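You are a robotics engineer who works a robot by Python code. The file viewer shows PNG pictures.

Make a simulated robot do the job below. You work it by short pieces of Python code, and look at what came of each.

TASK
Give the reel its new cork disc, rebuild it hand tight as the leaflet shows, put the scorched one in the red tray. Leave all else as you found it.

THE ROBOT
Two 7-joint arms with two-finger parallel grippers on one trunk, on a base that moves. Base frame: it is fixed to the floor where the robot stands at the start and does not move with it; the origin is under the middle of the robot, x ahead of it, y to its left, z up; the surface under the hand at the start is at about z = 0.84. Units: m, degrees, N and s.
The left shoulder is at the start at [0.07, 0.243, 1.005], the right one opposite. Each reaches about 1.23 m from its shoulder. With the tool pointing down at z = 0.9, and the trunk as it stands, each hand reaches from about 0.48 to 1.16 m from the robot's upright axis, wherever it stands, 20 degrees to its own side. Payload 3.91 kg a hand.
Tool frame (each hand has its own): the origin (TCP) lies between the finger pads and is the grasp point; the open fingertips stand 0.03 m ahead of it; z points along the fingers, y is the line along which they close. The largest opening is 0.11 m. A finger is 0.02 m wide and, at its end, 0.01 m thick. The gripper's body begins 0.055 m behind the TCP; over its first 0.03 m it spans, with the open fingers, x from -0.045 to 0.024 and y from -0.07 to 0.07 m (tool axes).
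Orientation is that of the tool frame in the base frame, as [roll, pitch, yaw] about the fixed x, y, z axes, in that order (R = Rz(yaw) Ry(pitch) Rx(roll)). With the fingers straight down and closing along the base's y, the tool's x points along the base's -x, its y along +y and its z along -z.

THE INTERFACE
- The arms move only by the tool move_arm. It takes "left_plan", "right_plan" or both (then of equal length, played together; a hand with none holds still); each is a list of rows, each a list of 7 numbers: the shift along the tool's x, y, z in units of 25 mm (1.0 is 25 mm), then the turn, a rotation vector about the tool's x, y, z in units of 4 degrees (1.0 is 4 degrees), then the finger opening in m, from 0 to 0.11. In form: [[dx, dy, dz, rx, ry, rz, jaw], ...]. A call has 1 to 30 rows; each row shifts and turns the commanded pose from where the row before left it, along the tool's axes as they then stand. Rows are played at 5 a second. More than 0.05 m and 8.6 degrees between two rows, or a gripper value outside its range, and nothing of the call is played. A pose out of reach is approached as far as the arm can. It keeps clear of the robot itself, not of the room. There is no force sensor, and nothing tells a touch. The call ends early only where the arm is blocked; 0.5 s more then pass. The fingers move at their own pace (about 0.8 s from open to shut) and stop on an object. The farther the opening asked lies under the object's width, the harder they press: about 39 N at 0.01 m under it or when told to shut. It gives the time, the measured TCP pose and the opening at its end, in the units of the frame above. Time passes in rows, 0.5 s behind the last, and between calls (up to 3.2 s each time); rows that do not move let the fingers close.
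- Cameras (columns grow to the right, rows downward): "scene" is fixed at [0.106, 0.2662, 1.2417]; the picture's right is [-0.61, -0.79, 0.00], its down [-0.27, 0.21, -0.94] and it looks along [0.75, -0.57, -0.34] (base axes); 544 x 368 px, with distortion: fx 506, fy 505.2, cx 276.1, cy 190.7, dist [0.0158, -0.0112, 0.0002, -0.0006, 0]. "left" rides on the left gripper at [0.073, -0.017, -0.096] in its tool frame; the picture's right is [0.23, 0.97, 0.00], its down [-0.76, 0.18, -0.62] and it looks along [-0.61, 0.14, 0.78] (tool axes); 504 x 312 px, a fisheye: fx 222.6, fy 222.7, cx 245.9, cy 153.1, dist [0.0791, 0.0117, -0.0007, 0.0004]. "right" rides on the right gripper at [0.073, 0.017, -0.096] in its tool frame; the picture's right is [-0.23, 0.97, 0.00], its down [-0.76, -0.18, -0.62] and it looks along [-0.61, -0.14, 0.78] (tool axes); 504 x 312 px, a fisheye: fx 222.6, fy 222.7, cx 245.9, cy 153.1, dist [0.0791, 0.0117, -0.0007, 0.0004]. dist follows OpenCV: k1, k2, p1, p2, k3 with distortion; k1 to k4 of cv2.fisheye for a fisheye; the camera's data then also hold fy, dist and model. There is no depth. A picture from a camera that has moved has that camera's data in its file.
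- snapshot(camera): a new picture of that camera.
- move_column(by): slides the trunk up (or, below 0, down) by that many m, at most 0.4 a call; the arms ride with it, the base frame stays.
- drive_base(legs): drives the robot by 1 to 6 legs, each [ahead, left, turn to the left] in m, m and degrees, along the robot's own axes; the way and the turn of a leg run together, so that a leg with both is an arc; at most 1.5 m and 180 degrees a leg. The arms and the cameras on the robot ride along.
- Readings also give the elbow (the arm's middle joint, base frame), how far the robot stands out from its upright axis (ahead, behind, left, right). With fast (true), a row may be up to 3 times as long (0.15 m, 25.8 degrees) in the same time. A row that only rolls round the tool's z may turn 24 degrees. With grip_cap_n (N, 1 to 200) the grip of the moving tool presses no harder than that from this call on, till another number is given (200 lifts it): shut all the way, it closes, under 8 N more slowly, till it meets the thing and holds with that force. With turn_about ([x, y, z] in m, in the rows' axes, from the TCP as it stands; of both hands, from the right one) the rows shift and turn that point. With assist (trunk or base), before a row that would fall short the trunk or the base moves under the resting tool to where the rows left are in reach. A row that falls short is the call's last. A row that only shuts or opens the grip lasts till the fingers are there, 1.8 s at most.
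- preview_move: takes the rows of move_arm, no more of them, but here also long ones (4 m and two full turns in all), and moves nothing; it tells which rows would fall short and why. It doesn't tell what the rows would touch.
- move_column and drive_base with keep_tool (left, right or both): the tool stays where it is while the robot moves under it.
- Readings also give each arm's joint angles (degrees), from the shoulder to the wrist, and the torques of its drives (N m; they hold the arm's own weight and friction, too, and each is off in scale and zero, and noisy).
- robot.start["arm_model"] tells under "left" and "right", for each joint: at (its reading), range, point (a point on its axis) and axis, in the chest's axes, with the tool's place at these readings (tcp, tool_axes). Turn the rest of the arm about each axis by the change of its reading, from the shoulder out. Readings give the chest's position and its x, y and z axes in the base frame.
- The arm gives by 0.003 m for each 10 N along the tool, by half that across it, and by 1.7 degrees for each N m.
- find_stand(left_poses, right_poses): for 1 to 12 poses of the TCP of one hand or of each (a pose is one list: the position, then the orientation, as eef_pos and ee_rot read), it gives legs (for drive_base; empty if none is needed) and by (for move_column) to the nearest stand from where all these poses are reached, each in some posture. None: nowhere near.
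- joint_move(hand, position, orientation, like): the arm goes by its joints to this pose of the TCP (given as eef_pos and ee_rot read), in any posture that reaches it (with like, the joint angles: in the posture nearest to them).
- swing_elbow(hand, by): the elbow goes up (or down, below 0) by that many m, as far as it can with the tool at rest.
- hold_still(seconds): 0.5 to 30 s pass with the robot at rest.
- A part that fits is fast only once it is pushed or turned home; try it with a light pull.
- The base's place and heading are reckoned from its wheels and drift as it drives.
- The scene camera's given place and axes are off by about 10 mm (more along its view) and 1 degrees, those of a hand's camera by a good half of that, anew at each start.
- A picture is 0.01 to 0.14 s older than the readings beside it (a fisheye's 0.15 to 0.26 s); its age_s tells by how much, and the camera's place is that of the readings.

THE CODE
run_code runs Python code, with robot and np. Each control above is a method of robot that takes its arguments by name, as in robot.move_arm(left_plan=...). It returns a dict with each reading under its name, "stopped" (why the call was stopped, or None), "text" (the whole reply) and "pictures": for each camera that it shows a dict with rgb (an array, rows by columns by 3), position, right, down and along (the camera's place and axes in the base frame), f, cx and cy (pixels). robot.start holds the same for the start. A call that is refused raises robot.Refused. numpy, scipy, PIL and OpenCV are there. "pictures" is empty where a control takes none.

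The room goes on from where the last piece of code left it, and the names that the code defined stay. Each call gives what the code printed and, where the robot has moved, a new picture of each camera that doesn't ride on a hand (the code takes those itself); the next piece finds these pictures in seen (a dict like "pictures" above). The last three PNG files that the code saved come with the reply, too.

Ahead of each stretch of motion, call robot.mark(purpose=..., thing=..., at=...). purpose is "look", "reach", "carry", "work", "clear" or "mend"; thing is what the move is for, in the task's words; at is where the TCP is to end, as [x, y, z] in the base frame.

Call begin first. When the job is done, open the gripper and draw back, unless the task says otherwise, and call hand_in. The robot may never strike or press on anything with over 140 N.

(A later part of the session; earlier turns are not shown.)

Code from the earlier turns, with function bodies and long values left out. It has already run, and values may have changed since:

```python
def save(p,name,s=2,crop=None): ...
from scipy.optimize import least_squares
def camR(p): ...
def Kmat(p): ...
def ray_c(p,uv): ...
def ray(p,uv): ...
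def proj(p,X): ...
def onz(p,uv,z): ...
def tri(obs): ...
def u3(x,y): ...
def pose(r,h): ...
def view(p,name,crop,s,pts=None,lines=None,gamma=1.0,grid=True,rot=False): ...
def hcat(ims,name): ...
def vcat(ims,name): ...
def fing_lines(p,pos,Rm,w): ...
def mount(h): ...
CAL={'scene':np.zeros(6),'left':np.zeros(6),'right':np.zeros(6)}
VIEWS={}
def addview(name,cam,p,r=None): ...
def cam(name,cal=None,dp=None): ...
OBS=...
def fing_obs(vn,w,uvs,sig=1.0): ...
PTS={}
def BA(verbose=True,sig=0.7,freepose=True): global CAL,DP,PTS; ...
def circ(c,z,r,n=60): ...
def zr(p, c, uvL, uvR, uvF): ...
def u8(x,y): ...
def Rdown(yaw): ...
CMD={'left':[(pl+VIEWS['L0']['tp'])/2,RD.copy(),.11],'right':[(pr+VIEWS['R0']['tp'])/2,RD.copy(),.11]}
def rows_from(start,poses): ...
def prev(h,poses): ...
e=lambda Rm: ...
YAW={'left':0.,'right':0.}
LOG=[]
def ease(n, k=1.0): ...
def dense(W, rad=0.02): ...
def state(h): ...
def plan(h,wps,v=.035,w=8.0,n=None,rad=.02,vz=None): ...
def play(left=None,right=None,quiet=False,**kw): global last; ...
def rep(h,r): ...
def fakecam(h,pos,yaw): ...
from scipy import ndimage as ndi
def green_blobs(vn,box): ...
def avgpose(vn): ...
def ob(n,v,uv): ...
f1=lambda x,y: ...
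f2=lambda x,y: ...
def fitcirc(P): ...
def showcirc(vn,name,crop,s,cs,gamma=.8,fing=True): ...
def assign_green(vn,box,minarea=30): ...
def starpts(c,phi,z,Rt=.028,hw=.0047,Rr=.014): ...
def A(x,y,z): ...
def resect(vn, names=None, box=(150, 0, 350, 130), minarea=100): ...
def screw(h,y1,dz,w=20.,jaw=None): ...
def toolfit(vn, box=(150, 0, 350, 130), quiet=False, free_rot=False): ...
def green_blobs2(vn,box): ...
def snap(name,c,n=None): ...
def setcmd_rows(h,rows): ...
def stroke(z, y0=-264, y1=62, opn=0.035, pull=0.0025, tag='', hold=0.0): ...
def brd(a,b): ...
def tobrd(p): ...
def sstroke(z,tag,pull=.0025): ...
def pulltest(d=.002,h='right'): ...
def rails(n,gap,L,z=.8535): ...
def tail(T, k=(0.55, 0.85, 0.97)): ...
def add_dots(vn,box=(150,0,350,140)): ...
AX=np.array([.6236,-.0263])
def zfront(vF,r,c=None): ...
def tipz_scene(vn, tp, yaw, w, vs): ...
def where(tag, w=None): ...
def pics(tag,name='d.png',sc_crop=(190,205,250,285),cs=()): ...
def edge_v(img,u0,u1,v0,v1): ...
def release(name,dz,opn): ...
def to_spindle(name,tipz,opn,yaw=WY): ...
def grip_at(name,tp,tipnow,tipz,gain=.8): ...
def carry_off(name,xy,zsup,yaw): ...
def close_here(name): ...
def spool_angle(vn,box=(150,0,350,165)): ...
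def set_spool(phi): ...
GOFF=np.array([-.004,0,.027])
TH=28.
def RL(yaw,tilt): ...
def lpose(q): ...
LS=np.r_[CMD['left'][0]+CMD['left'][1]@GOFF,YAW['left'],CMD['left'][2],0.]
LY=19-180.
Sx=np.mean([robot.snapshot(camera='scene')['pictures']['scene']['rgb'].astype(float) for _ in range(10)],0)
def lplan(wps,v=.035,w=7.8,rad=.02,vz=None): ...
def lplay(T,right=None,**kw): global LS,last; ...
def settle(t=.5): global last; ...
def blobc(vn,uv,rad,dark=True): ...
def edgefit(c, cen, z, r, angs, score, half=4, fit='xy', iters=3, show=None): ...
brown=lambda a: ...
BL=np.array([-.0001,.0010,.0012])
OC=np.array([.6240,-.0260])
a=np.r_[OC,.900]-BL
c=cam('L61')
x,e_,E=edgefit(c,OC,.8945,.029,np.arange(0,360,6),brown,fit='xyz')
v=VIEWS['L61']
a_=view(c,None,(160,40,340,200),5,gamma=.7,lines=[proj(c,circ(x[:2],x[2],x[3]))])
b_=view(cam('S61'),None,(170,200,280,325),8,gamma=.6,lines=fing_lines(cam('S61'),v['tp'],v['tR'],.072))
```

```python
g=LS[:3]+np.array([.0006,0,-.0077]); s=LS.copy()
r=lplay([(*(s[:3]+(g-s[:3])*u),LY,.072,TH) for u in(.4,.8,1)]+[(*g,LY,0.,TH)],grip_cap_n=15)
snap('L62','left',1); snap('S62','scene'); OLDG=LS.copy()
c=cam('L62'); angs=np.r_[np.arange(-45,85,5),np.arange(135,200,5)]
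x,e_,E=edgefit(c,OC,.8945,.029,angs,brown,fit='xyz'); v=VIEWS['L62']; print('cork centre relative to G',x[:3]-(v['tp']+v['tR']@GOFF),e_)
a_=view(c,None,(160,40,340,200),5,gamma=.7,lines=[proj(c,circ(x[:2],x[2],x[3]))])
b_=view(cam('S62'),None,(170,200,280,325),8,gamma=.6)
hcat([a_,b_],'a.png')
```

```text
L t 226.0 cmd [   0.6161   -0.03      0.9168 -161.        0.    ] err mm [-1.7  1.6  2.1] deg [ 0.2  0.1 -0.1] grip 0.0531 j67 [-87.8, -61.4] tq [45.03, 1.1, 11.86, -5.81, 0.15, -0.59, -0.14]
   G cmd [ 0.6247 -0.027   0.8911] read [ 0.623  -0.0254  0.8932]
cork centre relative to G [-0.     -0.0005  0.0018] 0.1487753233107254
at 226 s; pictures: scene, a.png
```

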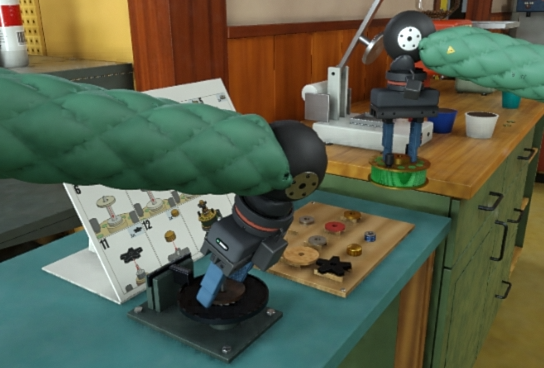

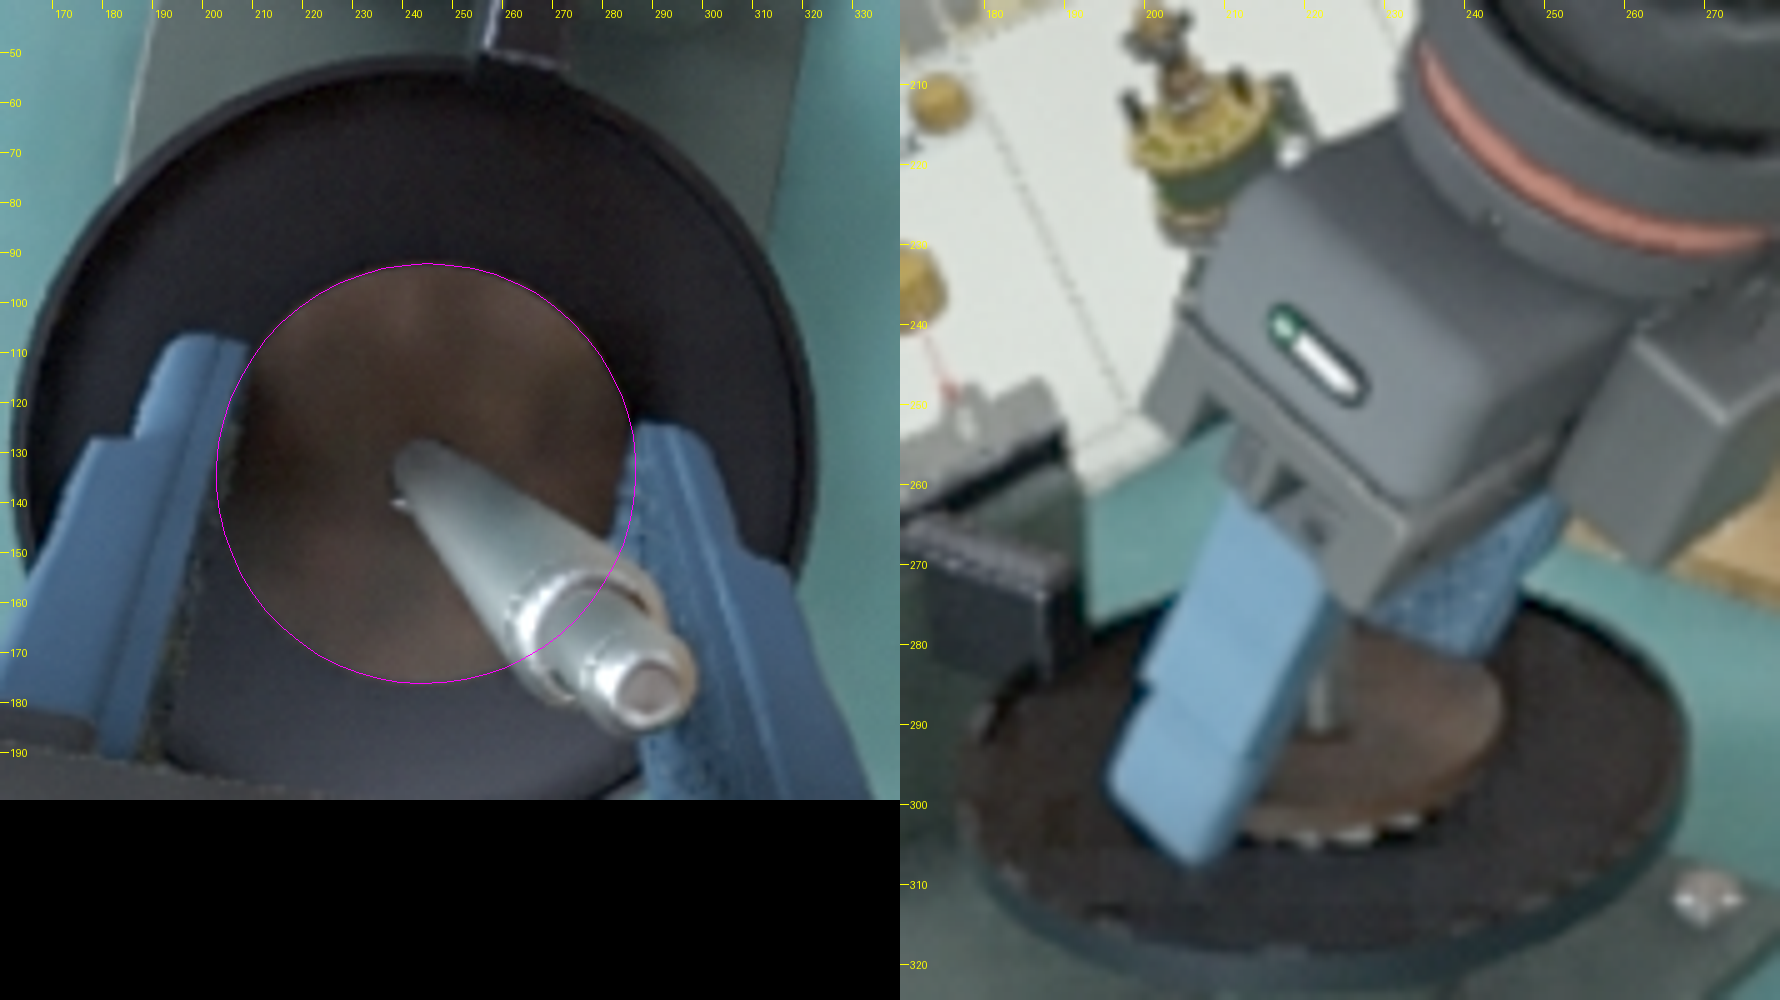

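```python
robot.mark(purpose='carry',thing='scorched cork disc to the red tray',at=[.62,.40,.88])
g=LS[:3].copy()
r=lplay(tail(lplan([(g[0],g[1],g[2]+.05,LY,0.,TH)],v=.011)))
snap('L63','left',1); snap('S63','scene')
c=cam('L63'); a_=view(c,None,(160,40,340,200),5,gamma=.7)
b_=view(cam('S63'),None,(170,200,280,325),8,gamma=.6)
hcat([a_,b_],'a.png')
```

```text
L t 228.0 cmd [   0.6161   -0.03      0.9668 -161.        0.    ] err mm [-0.7  0.2  2.1] deg [ 0.2  0.1 -0.1] grip 0.0531 j67 [-89.3, -64.2] tq [44.71, 0.36, 11.32, -8.82, -0.19, -0.66, 0.13]
   G cmd [ 0.6247 -0.027   0.9411] read [ 0.624  -0.0268  0.9432]
at 228 s; pictures: scene, a.png
```

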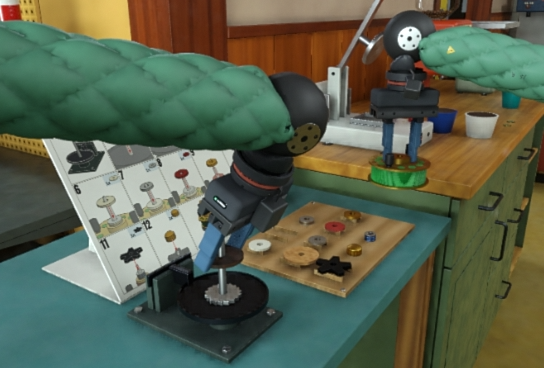

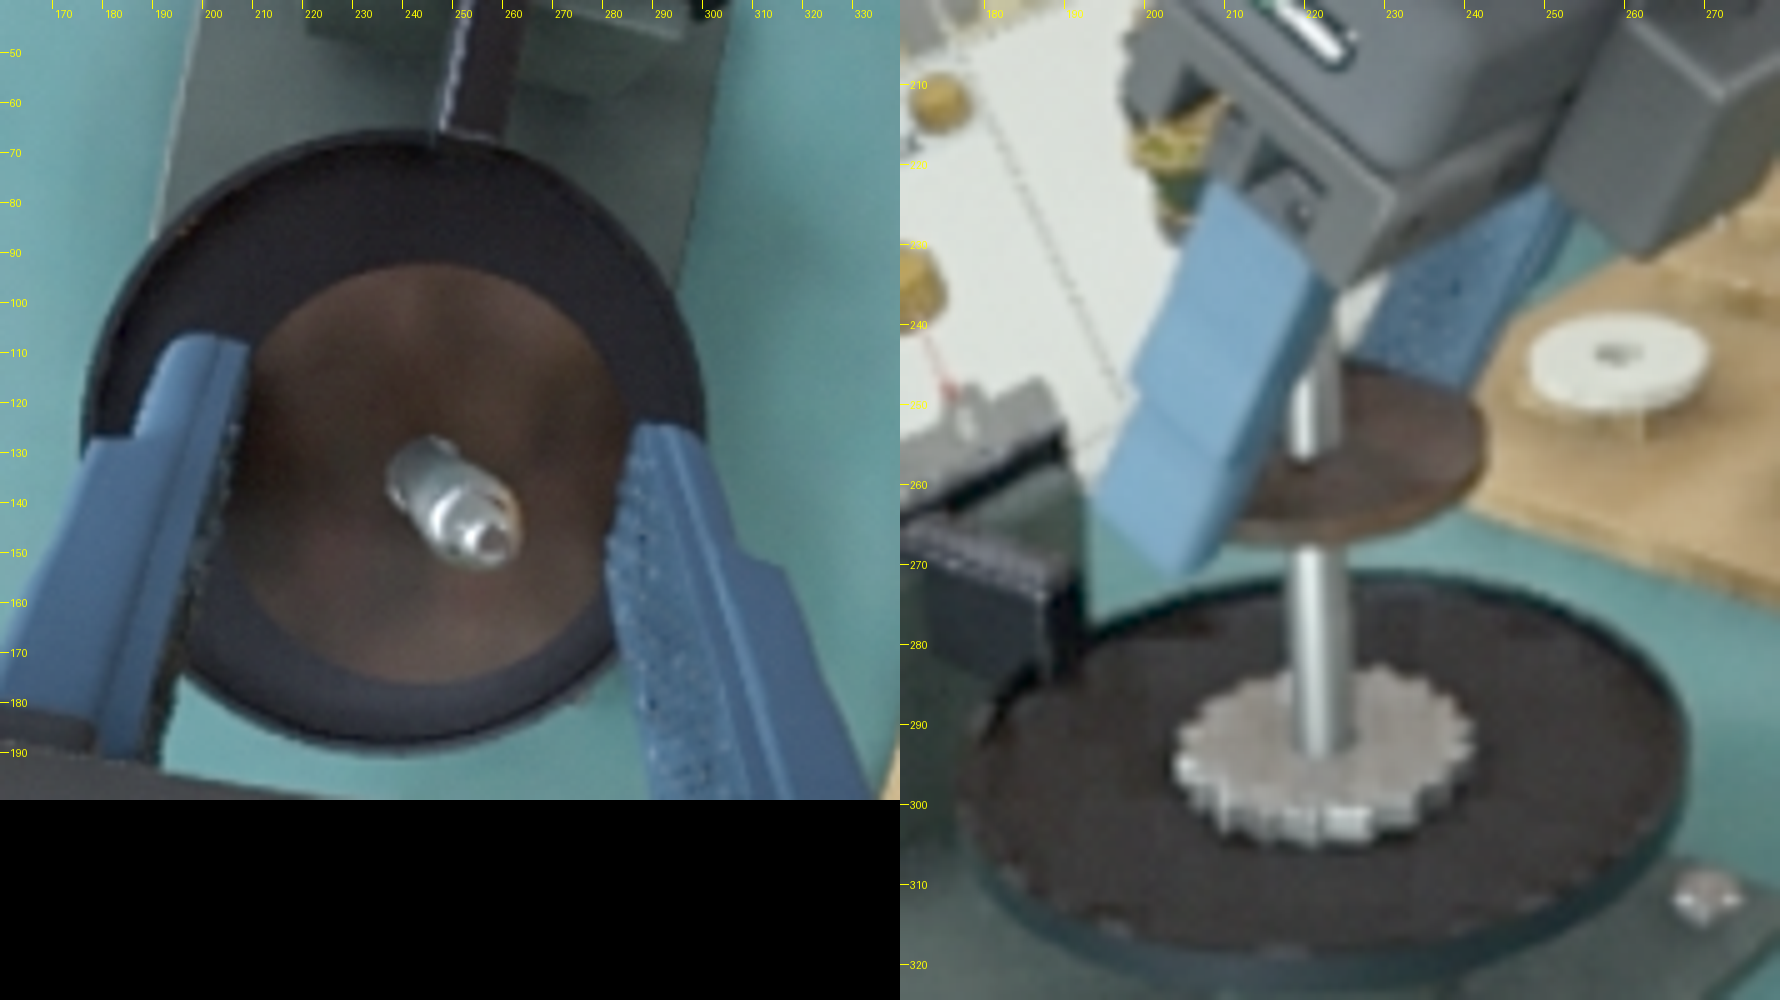

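```python
tray=onz(cam('L0'),[u3(1258,48),u3(1448,75),u3(1405,248),u3(1228,240)],0.862); print(tray); TC=tray.mean(0)[:2]
g=LS[:3].copy(); a=np.r_[TC,0]-BL
r=lplay(tail(lplan([(g[0],g[1],1.035,LY,0.,TH),(a[0],a[1],1.02,LY,0.,TH),(a[0],a[1],.90,LY,0.,TH)],v=.038,vz=.018,rad=[.025,.09])))
snap('L64','left',1); snap('S64','scene')
c=cam('L64'); view(c,'a.png',(80,0,420,220),5,gamma=.8,lines=[proj(c,np.r_[tray,tray[:1]])])
```

```text
[[0.5905 0.3166 0.862 ]
 [0.5407 0.4595 0.862 ]
 [0.6452 0.5017 0.862 ]
 [0.6917 0.3555 0.862 ]]
L t 234.5 cmd [   0.6085    0.4044    0.9257 -161.        0.    ] err mm [-1.2  1.6  2.3] deg [ 0.2  0.1 -0.1] grip 0.0529 j67 [-85.8, -105.7] tq [23.94, -13.93, 11.35, -2.88, -0.21, -0.18, -0.27]
   G cmd [0.6172 0.4073 0.9   ] read [0.6159 0.409  0.9023]
at 234 s; pictures: scene, a.png
```

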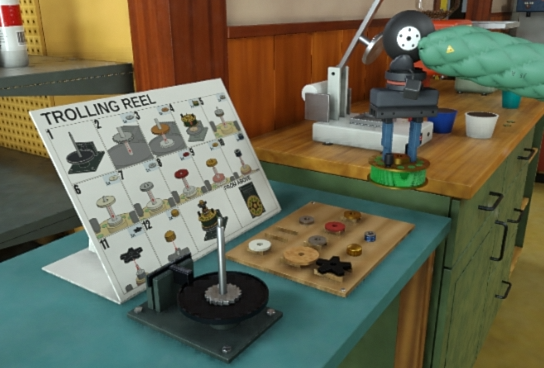

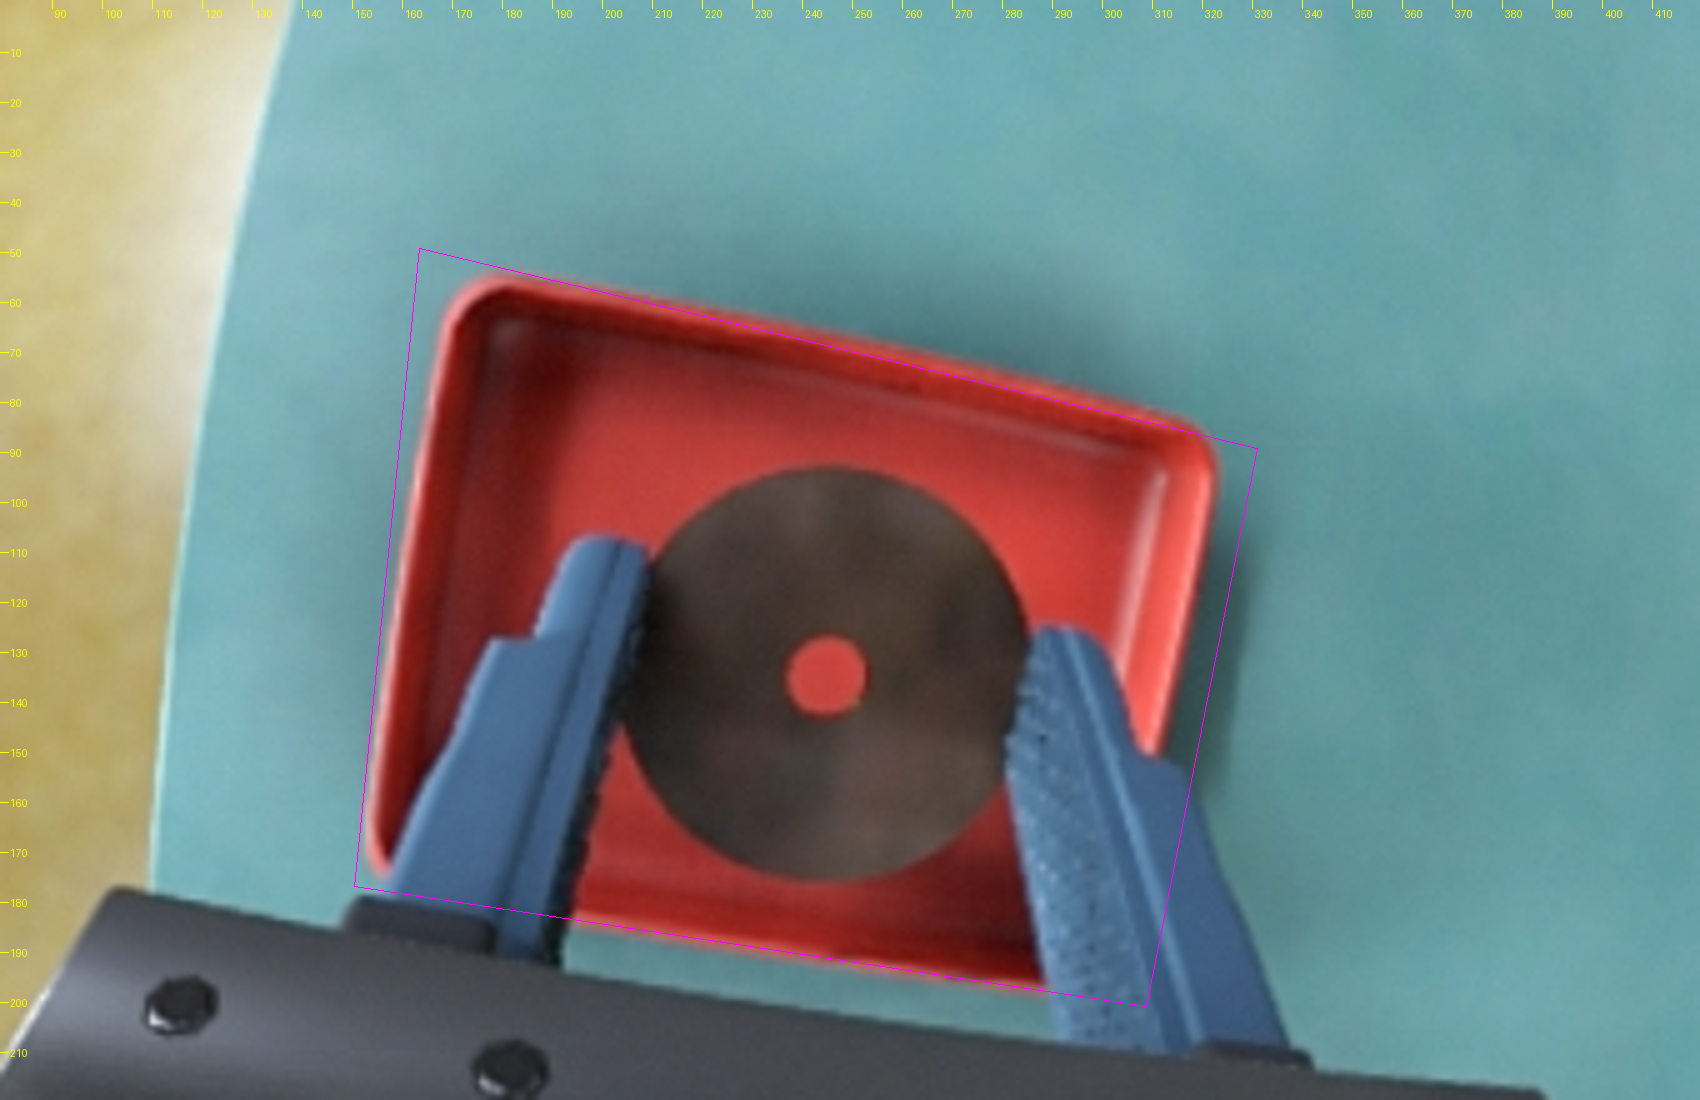

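```python
g=LS[:3].copy()
r=lplay(np.r_[lplan([(g[0],g[1],.8478,LY,0.,TH)],v=.014),[(g[0],g[1],.8478,LY,.072,TH)]])
snap('L65','left',1)
NC=PTS['cork'][:2].copy(); BL=np.array([-.0006,.0012,.0020]); a=np.r_[NC,0]-BL
robot.mark(purpose='reach',thing='new cork disc on the parts board',at=[float(NC[0]),float(NC[1]),.882])
W=[(g[0],g[1],.95,LY,.072,TH),(.64,.17,1.05,LY,.072,TH),(.67,-.10,1.05,LY,.072,TH),(a[0],a[1],.98,LY,.072,TH),(a[0],a[1],.885,LY,.072,TH)]
T=tail(lplan(W,v=.04,vz=.028,rad=[.04,.1,.06,.05]))
print(len(T)); 
pr_=prev('left',[lpose(q) for q in T[::2]]+[lpose((a[0],a[1],.854,LY,.072,TH))])
view(cam('L65'),'a.png',(120,0,380,220),4,gamma=.8)
```

```text
L t 236.4 cmd [   0.6085    0.4044    0.8735 -161.        0.072 ] err mm [-1.7  1.3  1.6] deg [ 0.1  0.  -0.1] grip 0.0722 j67 [-81.9, -103.4] tq [24.78, -14.15, 11.43, -4.46, 0.17, -0.23, -0.22]
   G cmd [0.6172 0.4073 0.8478] read [0.6154 0.4087 0.8494]
30
every row is in reach
at 236 s; pictures: scene, a.png
```

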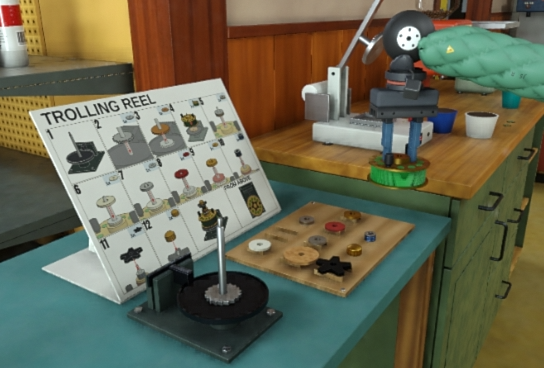

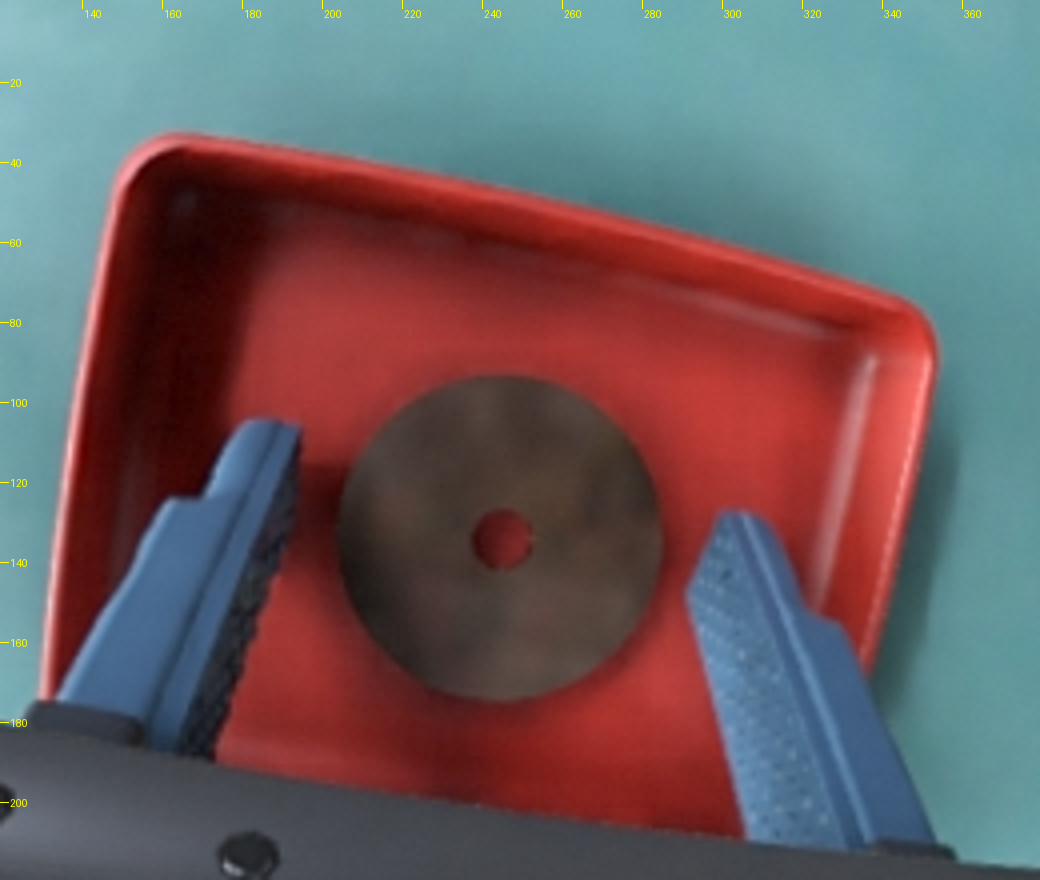

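```python
r=lplay(T); print(r['left_elbow'])
snap('L66','left',1); snap('S66','scene')
def holefit(vn,cen,z,r=.0053,dp=None,half=3,fit='xy'):
    return edgefit(cam(vn,dp=dp),cen,z,r,np.arange(0,360,10),lambda a:-a.sum(2),half=half,fit=fit)
c=cam('L66'); v=VIEWS['L66']
x,e_,E=edgefit(c,NC,.8587,.029,np.arange(0,360,6),lambda a:a[...,0]+.5*a[...,1],fit='xyz'); print('cork as seen',x,e_,'rel G',x[:3]-(v['tp']+v['tR']@GOFF))
a_=view(c,None,(150,30,350,210),5,gamma=.8,pts=E)
b_=view(cam('S66'),None,(250,190,360,295),8,gamma=.7,lines=fing_lines(cam('S66'),v['tp'],v['tR'],.072))
hcat([a_,b_],'a.png')
```

```text
L t 243.1 cmd [   0.6813   -0.2188    0.9107 -161.        0.072 ] err mm [-1.3  2.1  1.3] deg [ 0.1  0.2 -0.1] grip 0.0722 j67 [-86.3, -63.9] tq [49.68, 6.77, 12.3, -7.98, -0.15, -0.8, 0.05]
   G cmd [ 0.69   -0.2158  0.885 ] read [ 0.6885 -0.2137  0.8863]
[0.5776, 0.2462, 1.2058]
cork as seen [ 0.6887 -0.2158  0.8594  0.029 ] 0.09383013504014029 rel G [ 0.0004 -0.001  -0.0268]
at 243 s; pictures: scene, a.png
```

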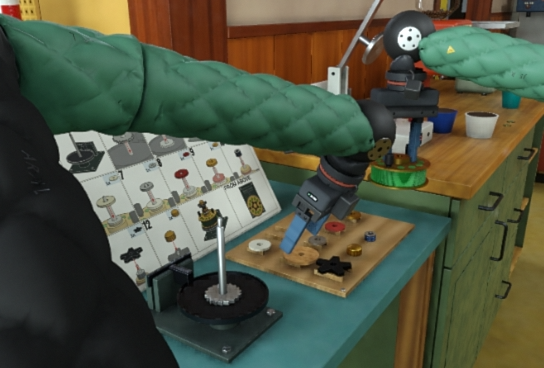

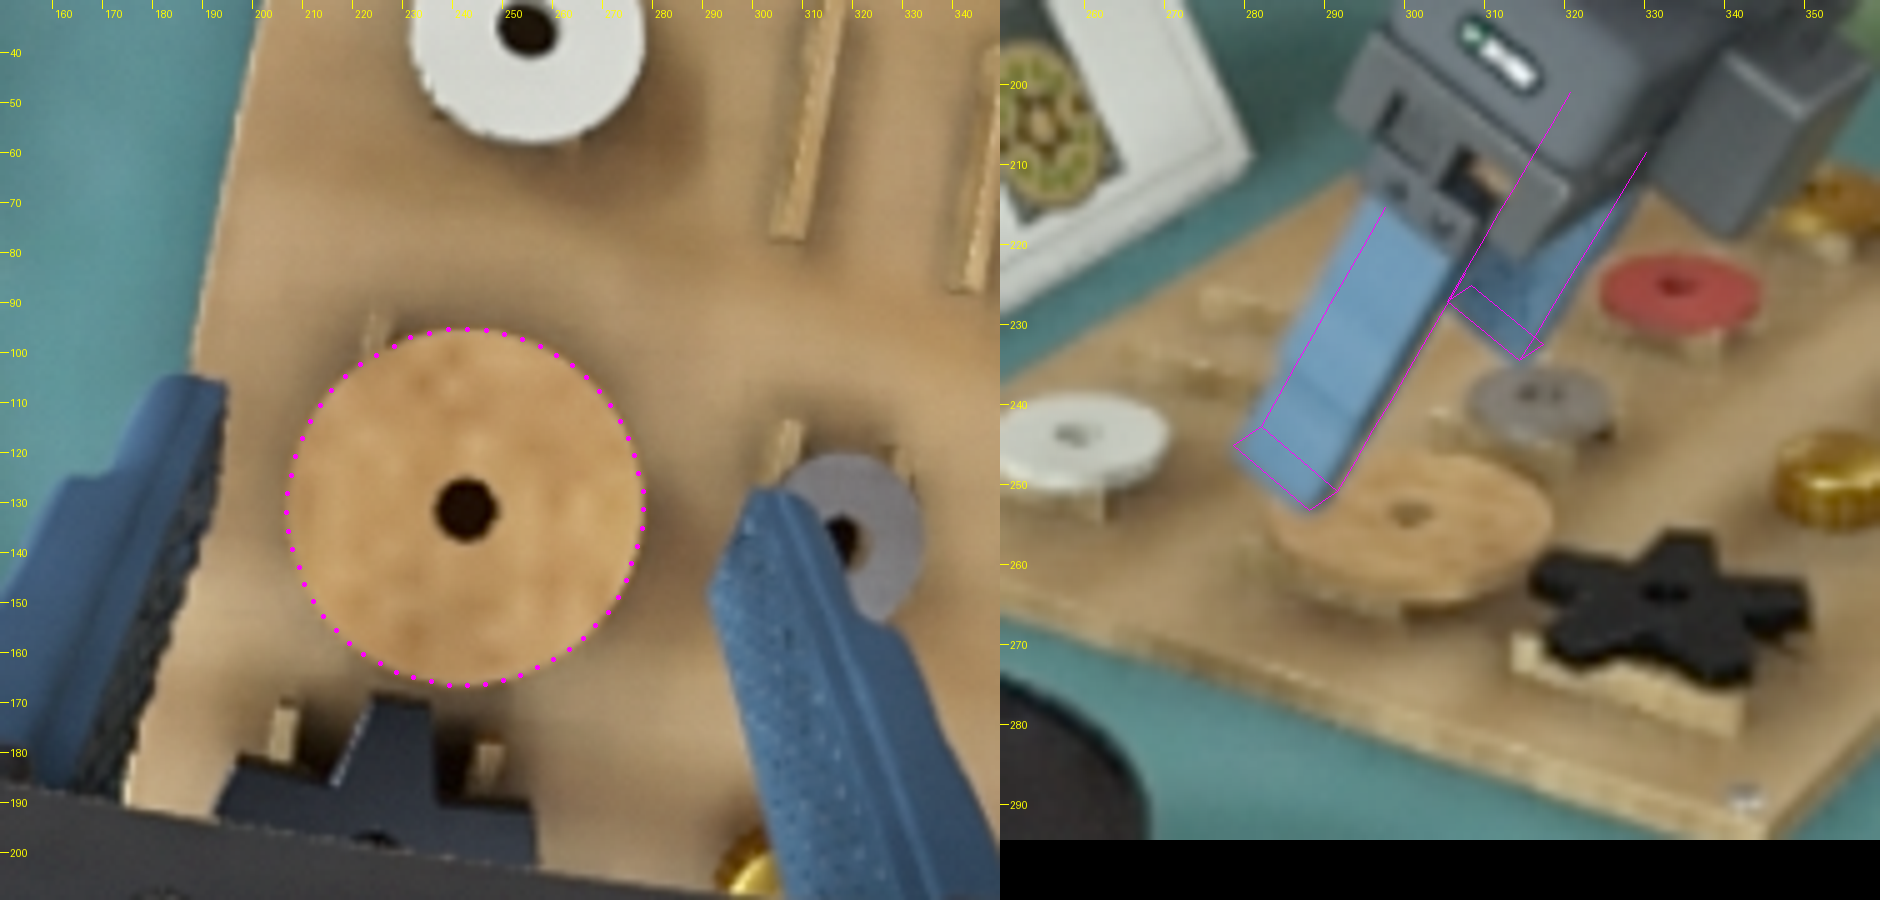

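```python
g=LS[:3]+np.array([.0002,-.0006,-.0288])
r=lplay(np.r_[lplan([(LS[0]+.0002,LS[1]-.0006,LS[2]-.008,LY,.068,TH),(*g,LY,.068,TH)],v=.009),[(*g,LY,0.,TH)]])
snap('L67','left',1); snap('S67','scene')
def inhandL(vn,cen,z):
    c=cam(vn); v=VIEWS[vn]; G=v['tp']+v['tR']@GOFF
    x,e_,E=edgefit(c,G[:2],G[2]+.0018,.029,np.r_[np.arange(-45,85,5),np.arange(135,250,5)],lambda a:a[...,0]+.5*a[...,1],fit='xyz')
    print(vn,'disc rel G',((x[:3]-G)*1000).round(1),e_); return x,E
x,E=inhandL('L67',NC,.8587); print('hole px',blobc('L67',(245,135),11),'old',blobc('L64',(245,135),11) if 0 else None)
a_=view(cam('L67'),None,(160,50,340,210),5,gamma=.8,pts=E)
b_=view(cam('S67'),None,(250,190,360,295),8,gamma=.7)
hcat([a_,b_],'a.png')
```

```text
L t 245.9 cmd [   0.6815   -0.2194    0.8819 -161.        0.    ] err mm [-2.4  1.2  1.8] deg [ 0.3  0.1 -0.1] grip 0.0529 j67 [-85.5, -62.6] tq [48.73, 5.83, 13.62, -7.36, -0.03, -0.48, 0.04]
   G cmd [ 0.6902 -0.2164  0.8562] read [ 0.6877 -0.2151  0.858 ]
L67 disc rel G [ 1.4  1.7 14.1] 0.35853507929650685
hole px [246.7321 128.5751] old None
at 246 s; pictures: scene, a.png
```

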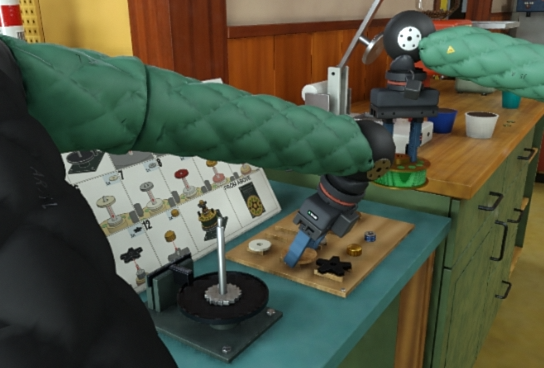

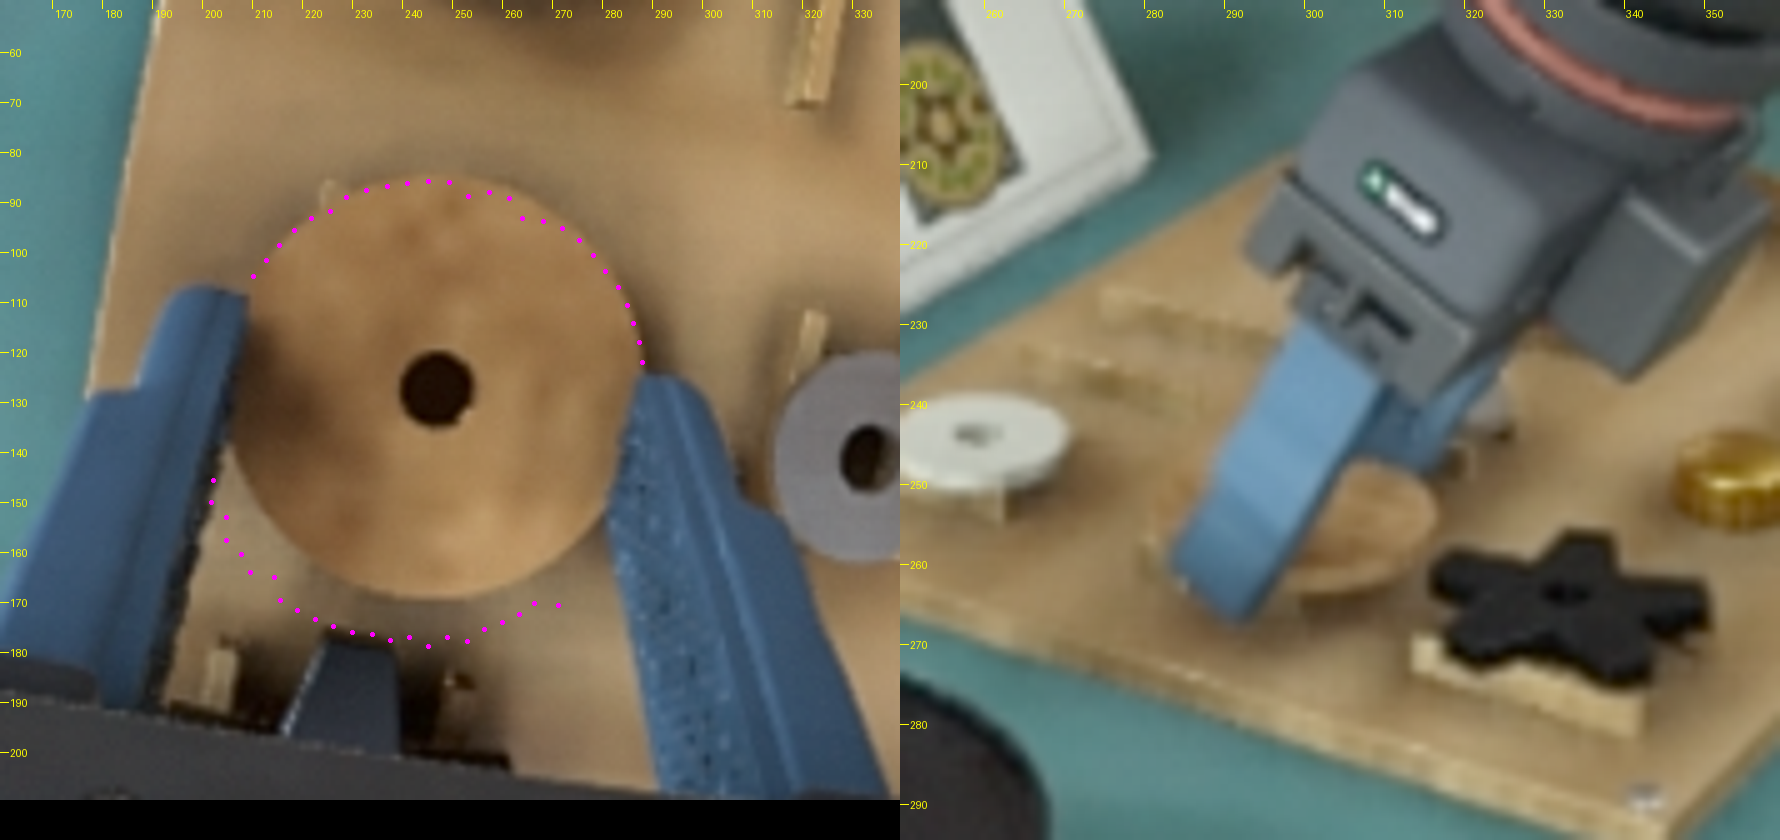

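```python
def cork_inhand(vn,dz=.0018):
    c=cam(vn); v=VIEWS[vn]; G=v['tp']+v['tR']@GOFF
    a=c['rgb'].astype(float).sum(2); W=ndi.uniform_filter(a,9)[115:150,230:260]; j,i=np.unravel_index(W.argmin(),W.shape)
    X=onz(c,(230+i,115+j),G[2]+dz)[0]
    x,e_,E=edgefit(c,X[:2],G[2]+dz,.029,np.r_[np.arange(-40,80,5),np.arange(140,245,5)],lambda a:a[...,0]-a[...,2],half=3,fit='xyz')
    print(vn,'disc rel G',((x[:3]-G)*1000).round(1),e_); return x[:3]-G,E
d,E=cork_inhand('L67')
robot.mark(purpose='mend',thing='deeper grip on the new cork disc',at=[float(NC[0]+.004),float(NC[1]),.881])
u=np.array([np.cos(np.radians(19)),np.sin(np.radians(19)),0])
g=LS[:3]+u*(d@u+.0022)+np.array([0,0,-.0015]); s=LS.copy()
r=lplay([(*s[:3],LY,.067,TH),(*((s[:3]+g)/2),LY,.067,TH),(*g,LY,.067,TH),(*g,LY,0.,TH)],grip_cap_n=10)
snap('L68','left',1); snap('S68','scene'); d,E=cork_inhand('L68',.003)
a_=view(cam('L68'),None,(160,50,340,210),5,gamma=.8,pts=E)
b_=view(cam('S68'),None,(250,190,360,295),8,gamma=.7)
hcat([a_,b_],'a.png')
```

```text
L67 disc rel G [4.9 1.2 1.6] 0.09082969443583688
L t 248.5 cmd [   0.6884   -0.2171    0.8804 -161.        0.    ] err mm [-1.2  2.3  1.2] deg [ 0.2  0.1 -0.1] grip 0.053 j67 [-84.9, -63.2] tq [47.72, 4.5, 12.35, -7.54, -0.02, -0.36, -0.08]
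   G cmd [ 0.697  -0.2141  0.8547] read [ 0.6958 -0.2118  0.8559]
L68 disc rel G [-2.2 -1.1  2.9] 0.09539881746235411
at 249 s; pictures: scene, a.png
```

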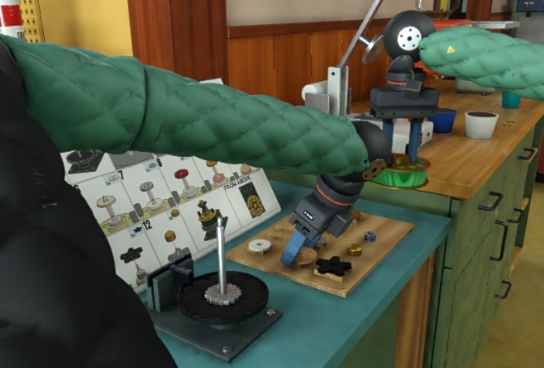

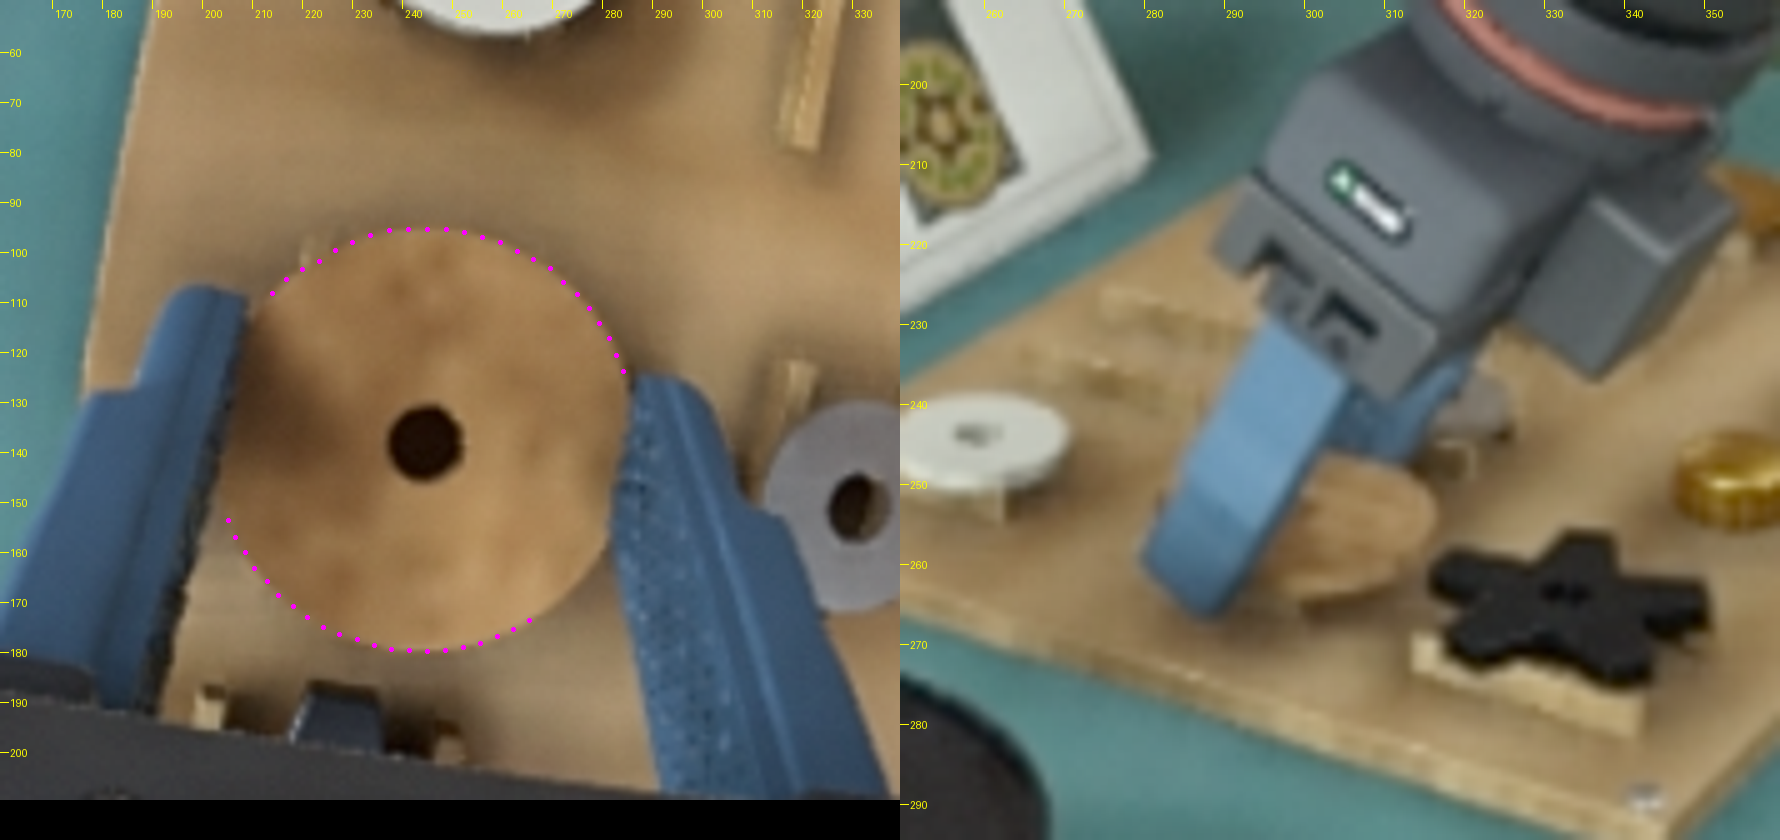

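```python
DISC=d.copy(); robot.mark(purpose='carry',thing='new cork disc onto the spindle',at=[float(AX[0]),float(AX[1]),.918])
BL=np.array([-.0006,.0010,.0018]); a=np.r_[AX,0]-DISC-BL; g=LS[:3].copy()
r=lplay(tail(lplan([(g[0],g[1],1.04,LY,0.,TH),(a[0],a[1],1.04,LY,0.,TH),(a[0],a[1],1.002,LY,0.,TH)],v=.032,vz=.022,rad=[.07,.022])))
settle(); rep('left',last)
snap('L69','left',1); snap('S69','scene'); d,E=cork_inhand('L69',.003)
c=cam('L69'); v=VIEWS['L69']; G=v['tp']+v['tR']@GOFF; print('G',G,'disc',G+d)
a_=view(c,None,(160,50,340,210),5,gamma=.8,pts=E,lines=[proj(c,circ(AX,.8892,.059))])
b_=view(c,None,(228,122,262,156),22,gamma=.8,lines=[proj(c,circ(AX,.996,.002)),proj(c,circ(AX,.9835,.0045)),proj(c,circ((G+d)[:2],(G+d)[2],.0053))])
hcat([a_,b_],'a.png'); view(cam('S69'),'b.png',(180,170,260,240),10,gamma=.7)
```

```text
L t 252.7 cmd [   0.6177   -0.0292    1.0277 -161.        0.    ] err mm [-0.7  1.3  0.8] deg [ 0.2  0.1 -0. ] grip 0.053 j67 [-91.8, -67.7] tq [42.49, -2.13, 10.69, -8.35, -0.01, -0.65, -0.28]
   G cmd [ 0.6264 -0.0262  1.002 ] read [ 0.6256 -0.0248  1.0028]
L t 253.2 cmd [   0.6177   -0.0292    1.0277 -161.        0.    ] err mm [-0.8  1.2  0.9] deg [ 0.2  0.1 -0.1] grip 0.053 j67 [-91.8, -67.8] tq [42.8, 0.13, 9.91, -9.37, -0.03, -0.54, -0.04]
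L69 disc rel G [-2.1 -0.9  3.8] 0.09664846173723732
G [ 0.6264 -0.026   1.0029] disc [ 0.6243 -0.0269  1.0067]
at 253 s; pictures: scene, a.png, b.png
```

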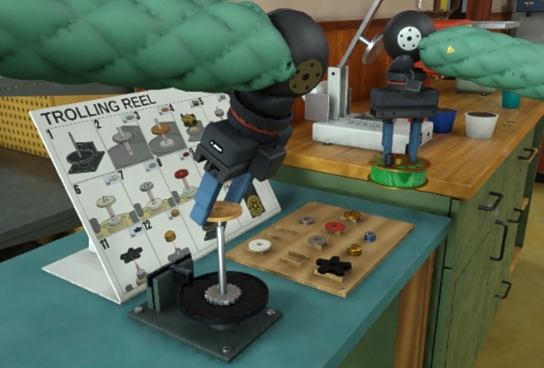

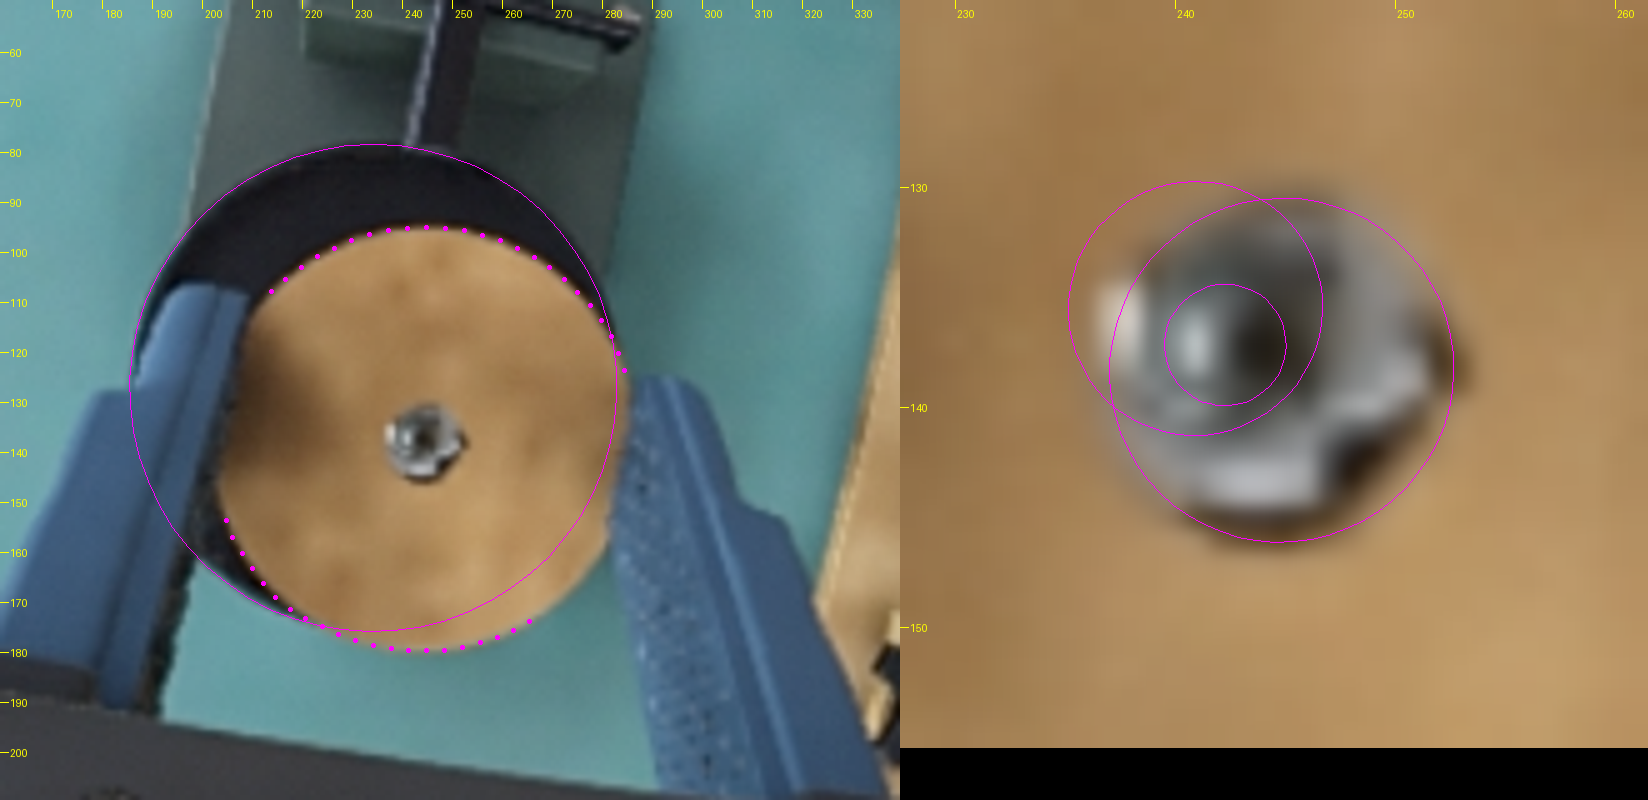

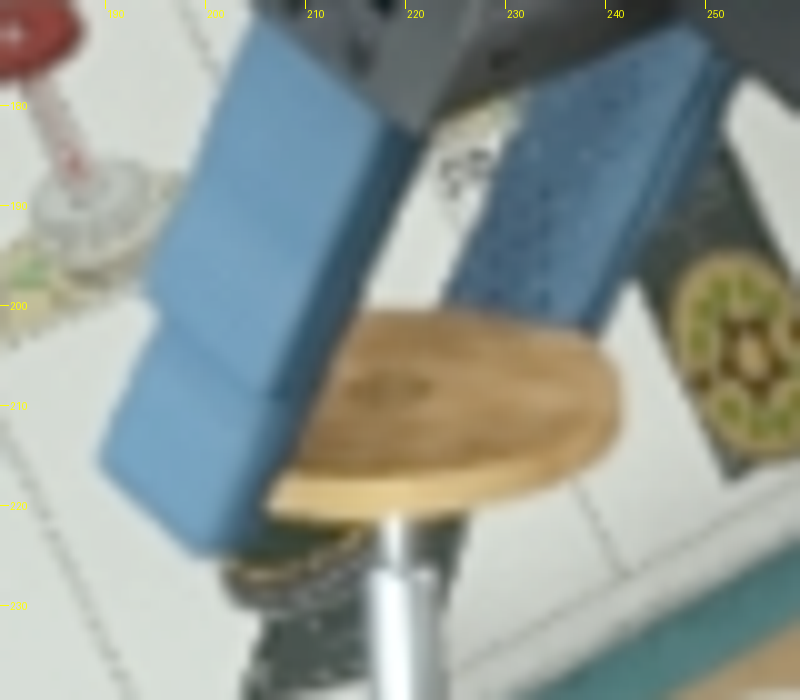

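```python
g=LS[:3]+np.array([-.0004,.0002,0])
r=lplay(tail(lplan([(g[0],g[1],.999,LY,0.,TH),(g[0],g[1],.955,LY,0.,TH)],v=.006,rad=.001)))
snap('L70','left',1); snap('S70','scene'); d,E=cork_inhand('L70',.003) if 0 else (None,None)
c=cam('L70'); hcat([view(c,None,(160,50,340,210),5,gamma=.8),view(cam('S70'),None,(180,200,260,290),9,gamma=.7)],'a.png')
```

```text
L t 255.6 cmd [   0.6173   -0.029     0.9807 -161.        0.    ] err mm [-0.8  1.6  0.7] deg [ 0.1  0.  -0.1] grip 0.053 j67 [-89.9, -64.9] tq [43.81, -0.9, 11.16, -7.46, 0.31, -0.87, -0.13]
   G cmd [ 0.626 -0.026  0.955] read [ 0.6251 -0.0244  0.9557]
at 256 s; pictures: scene, a.png
```

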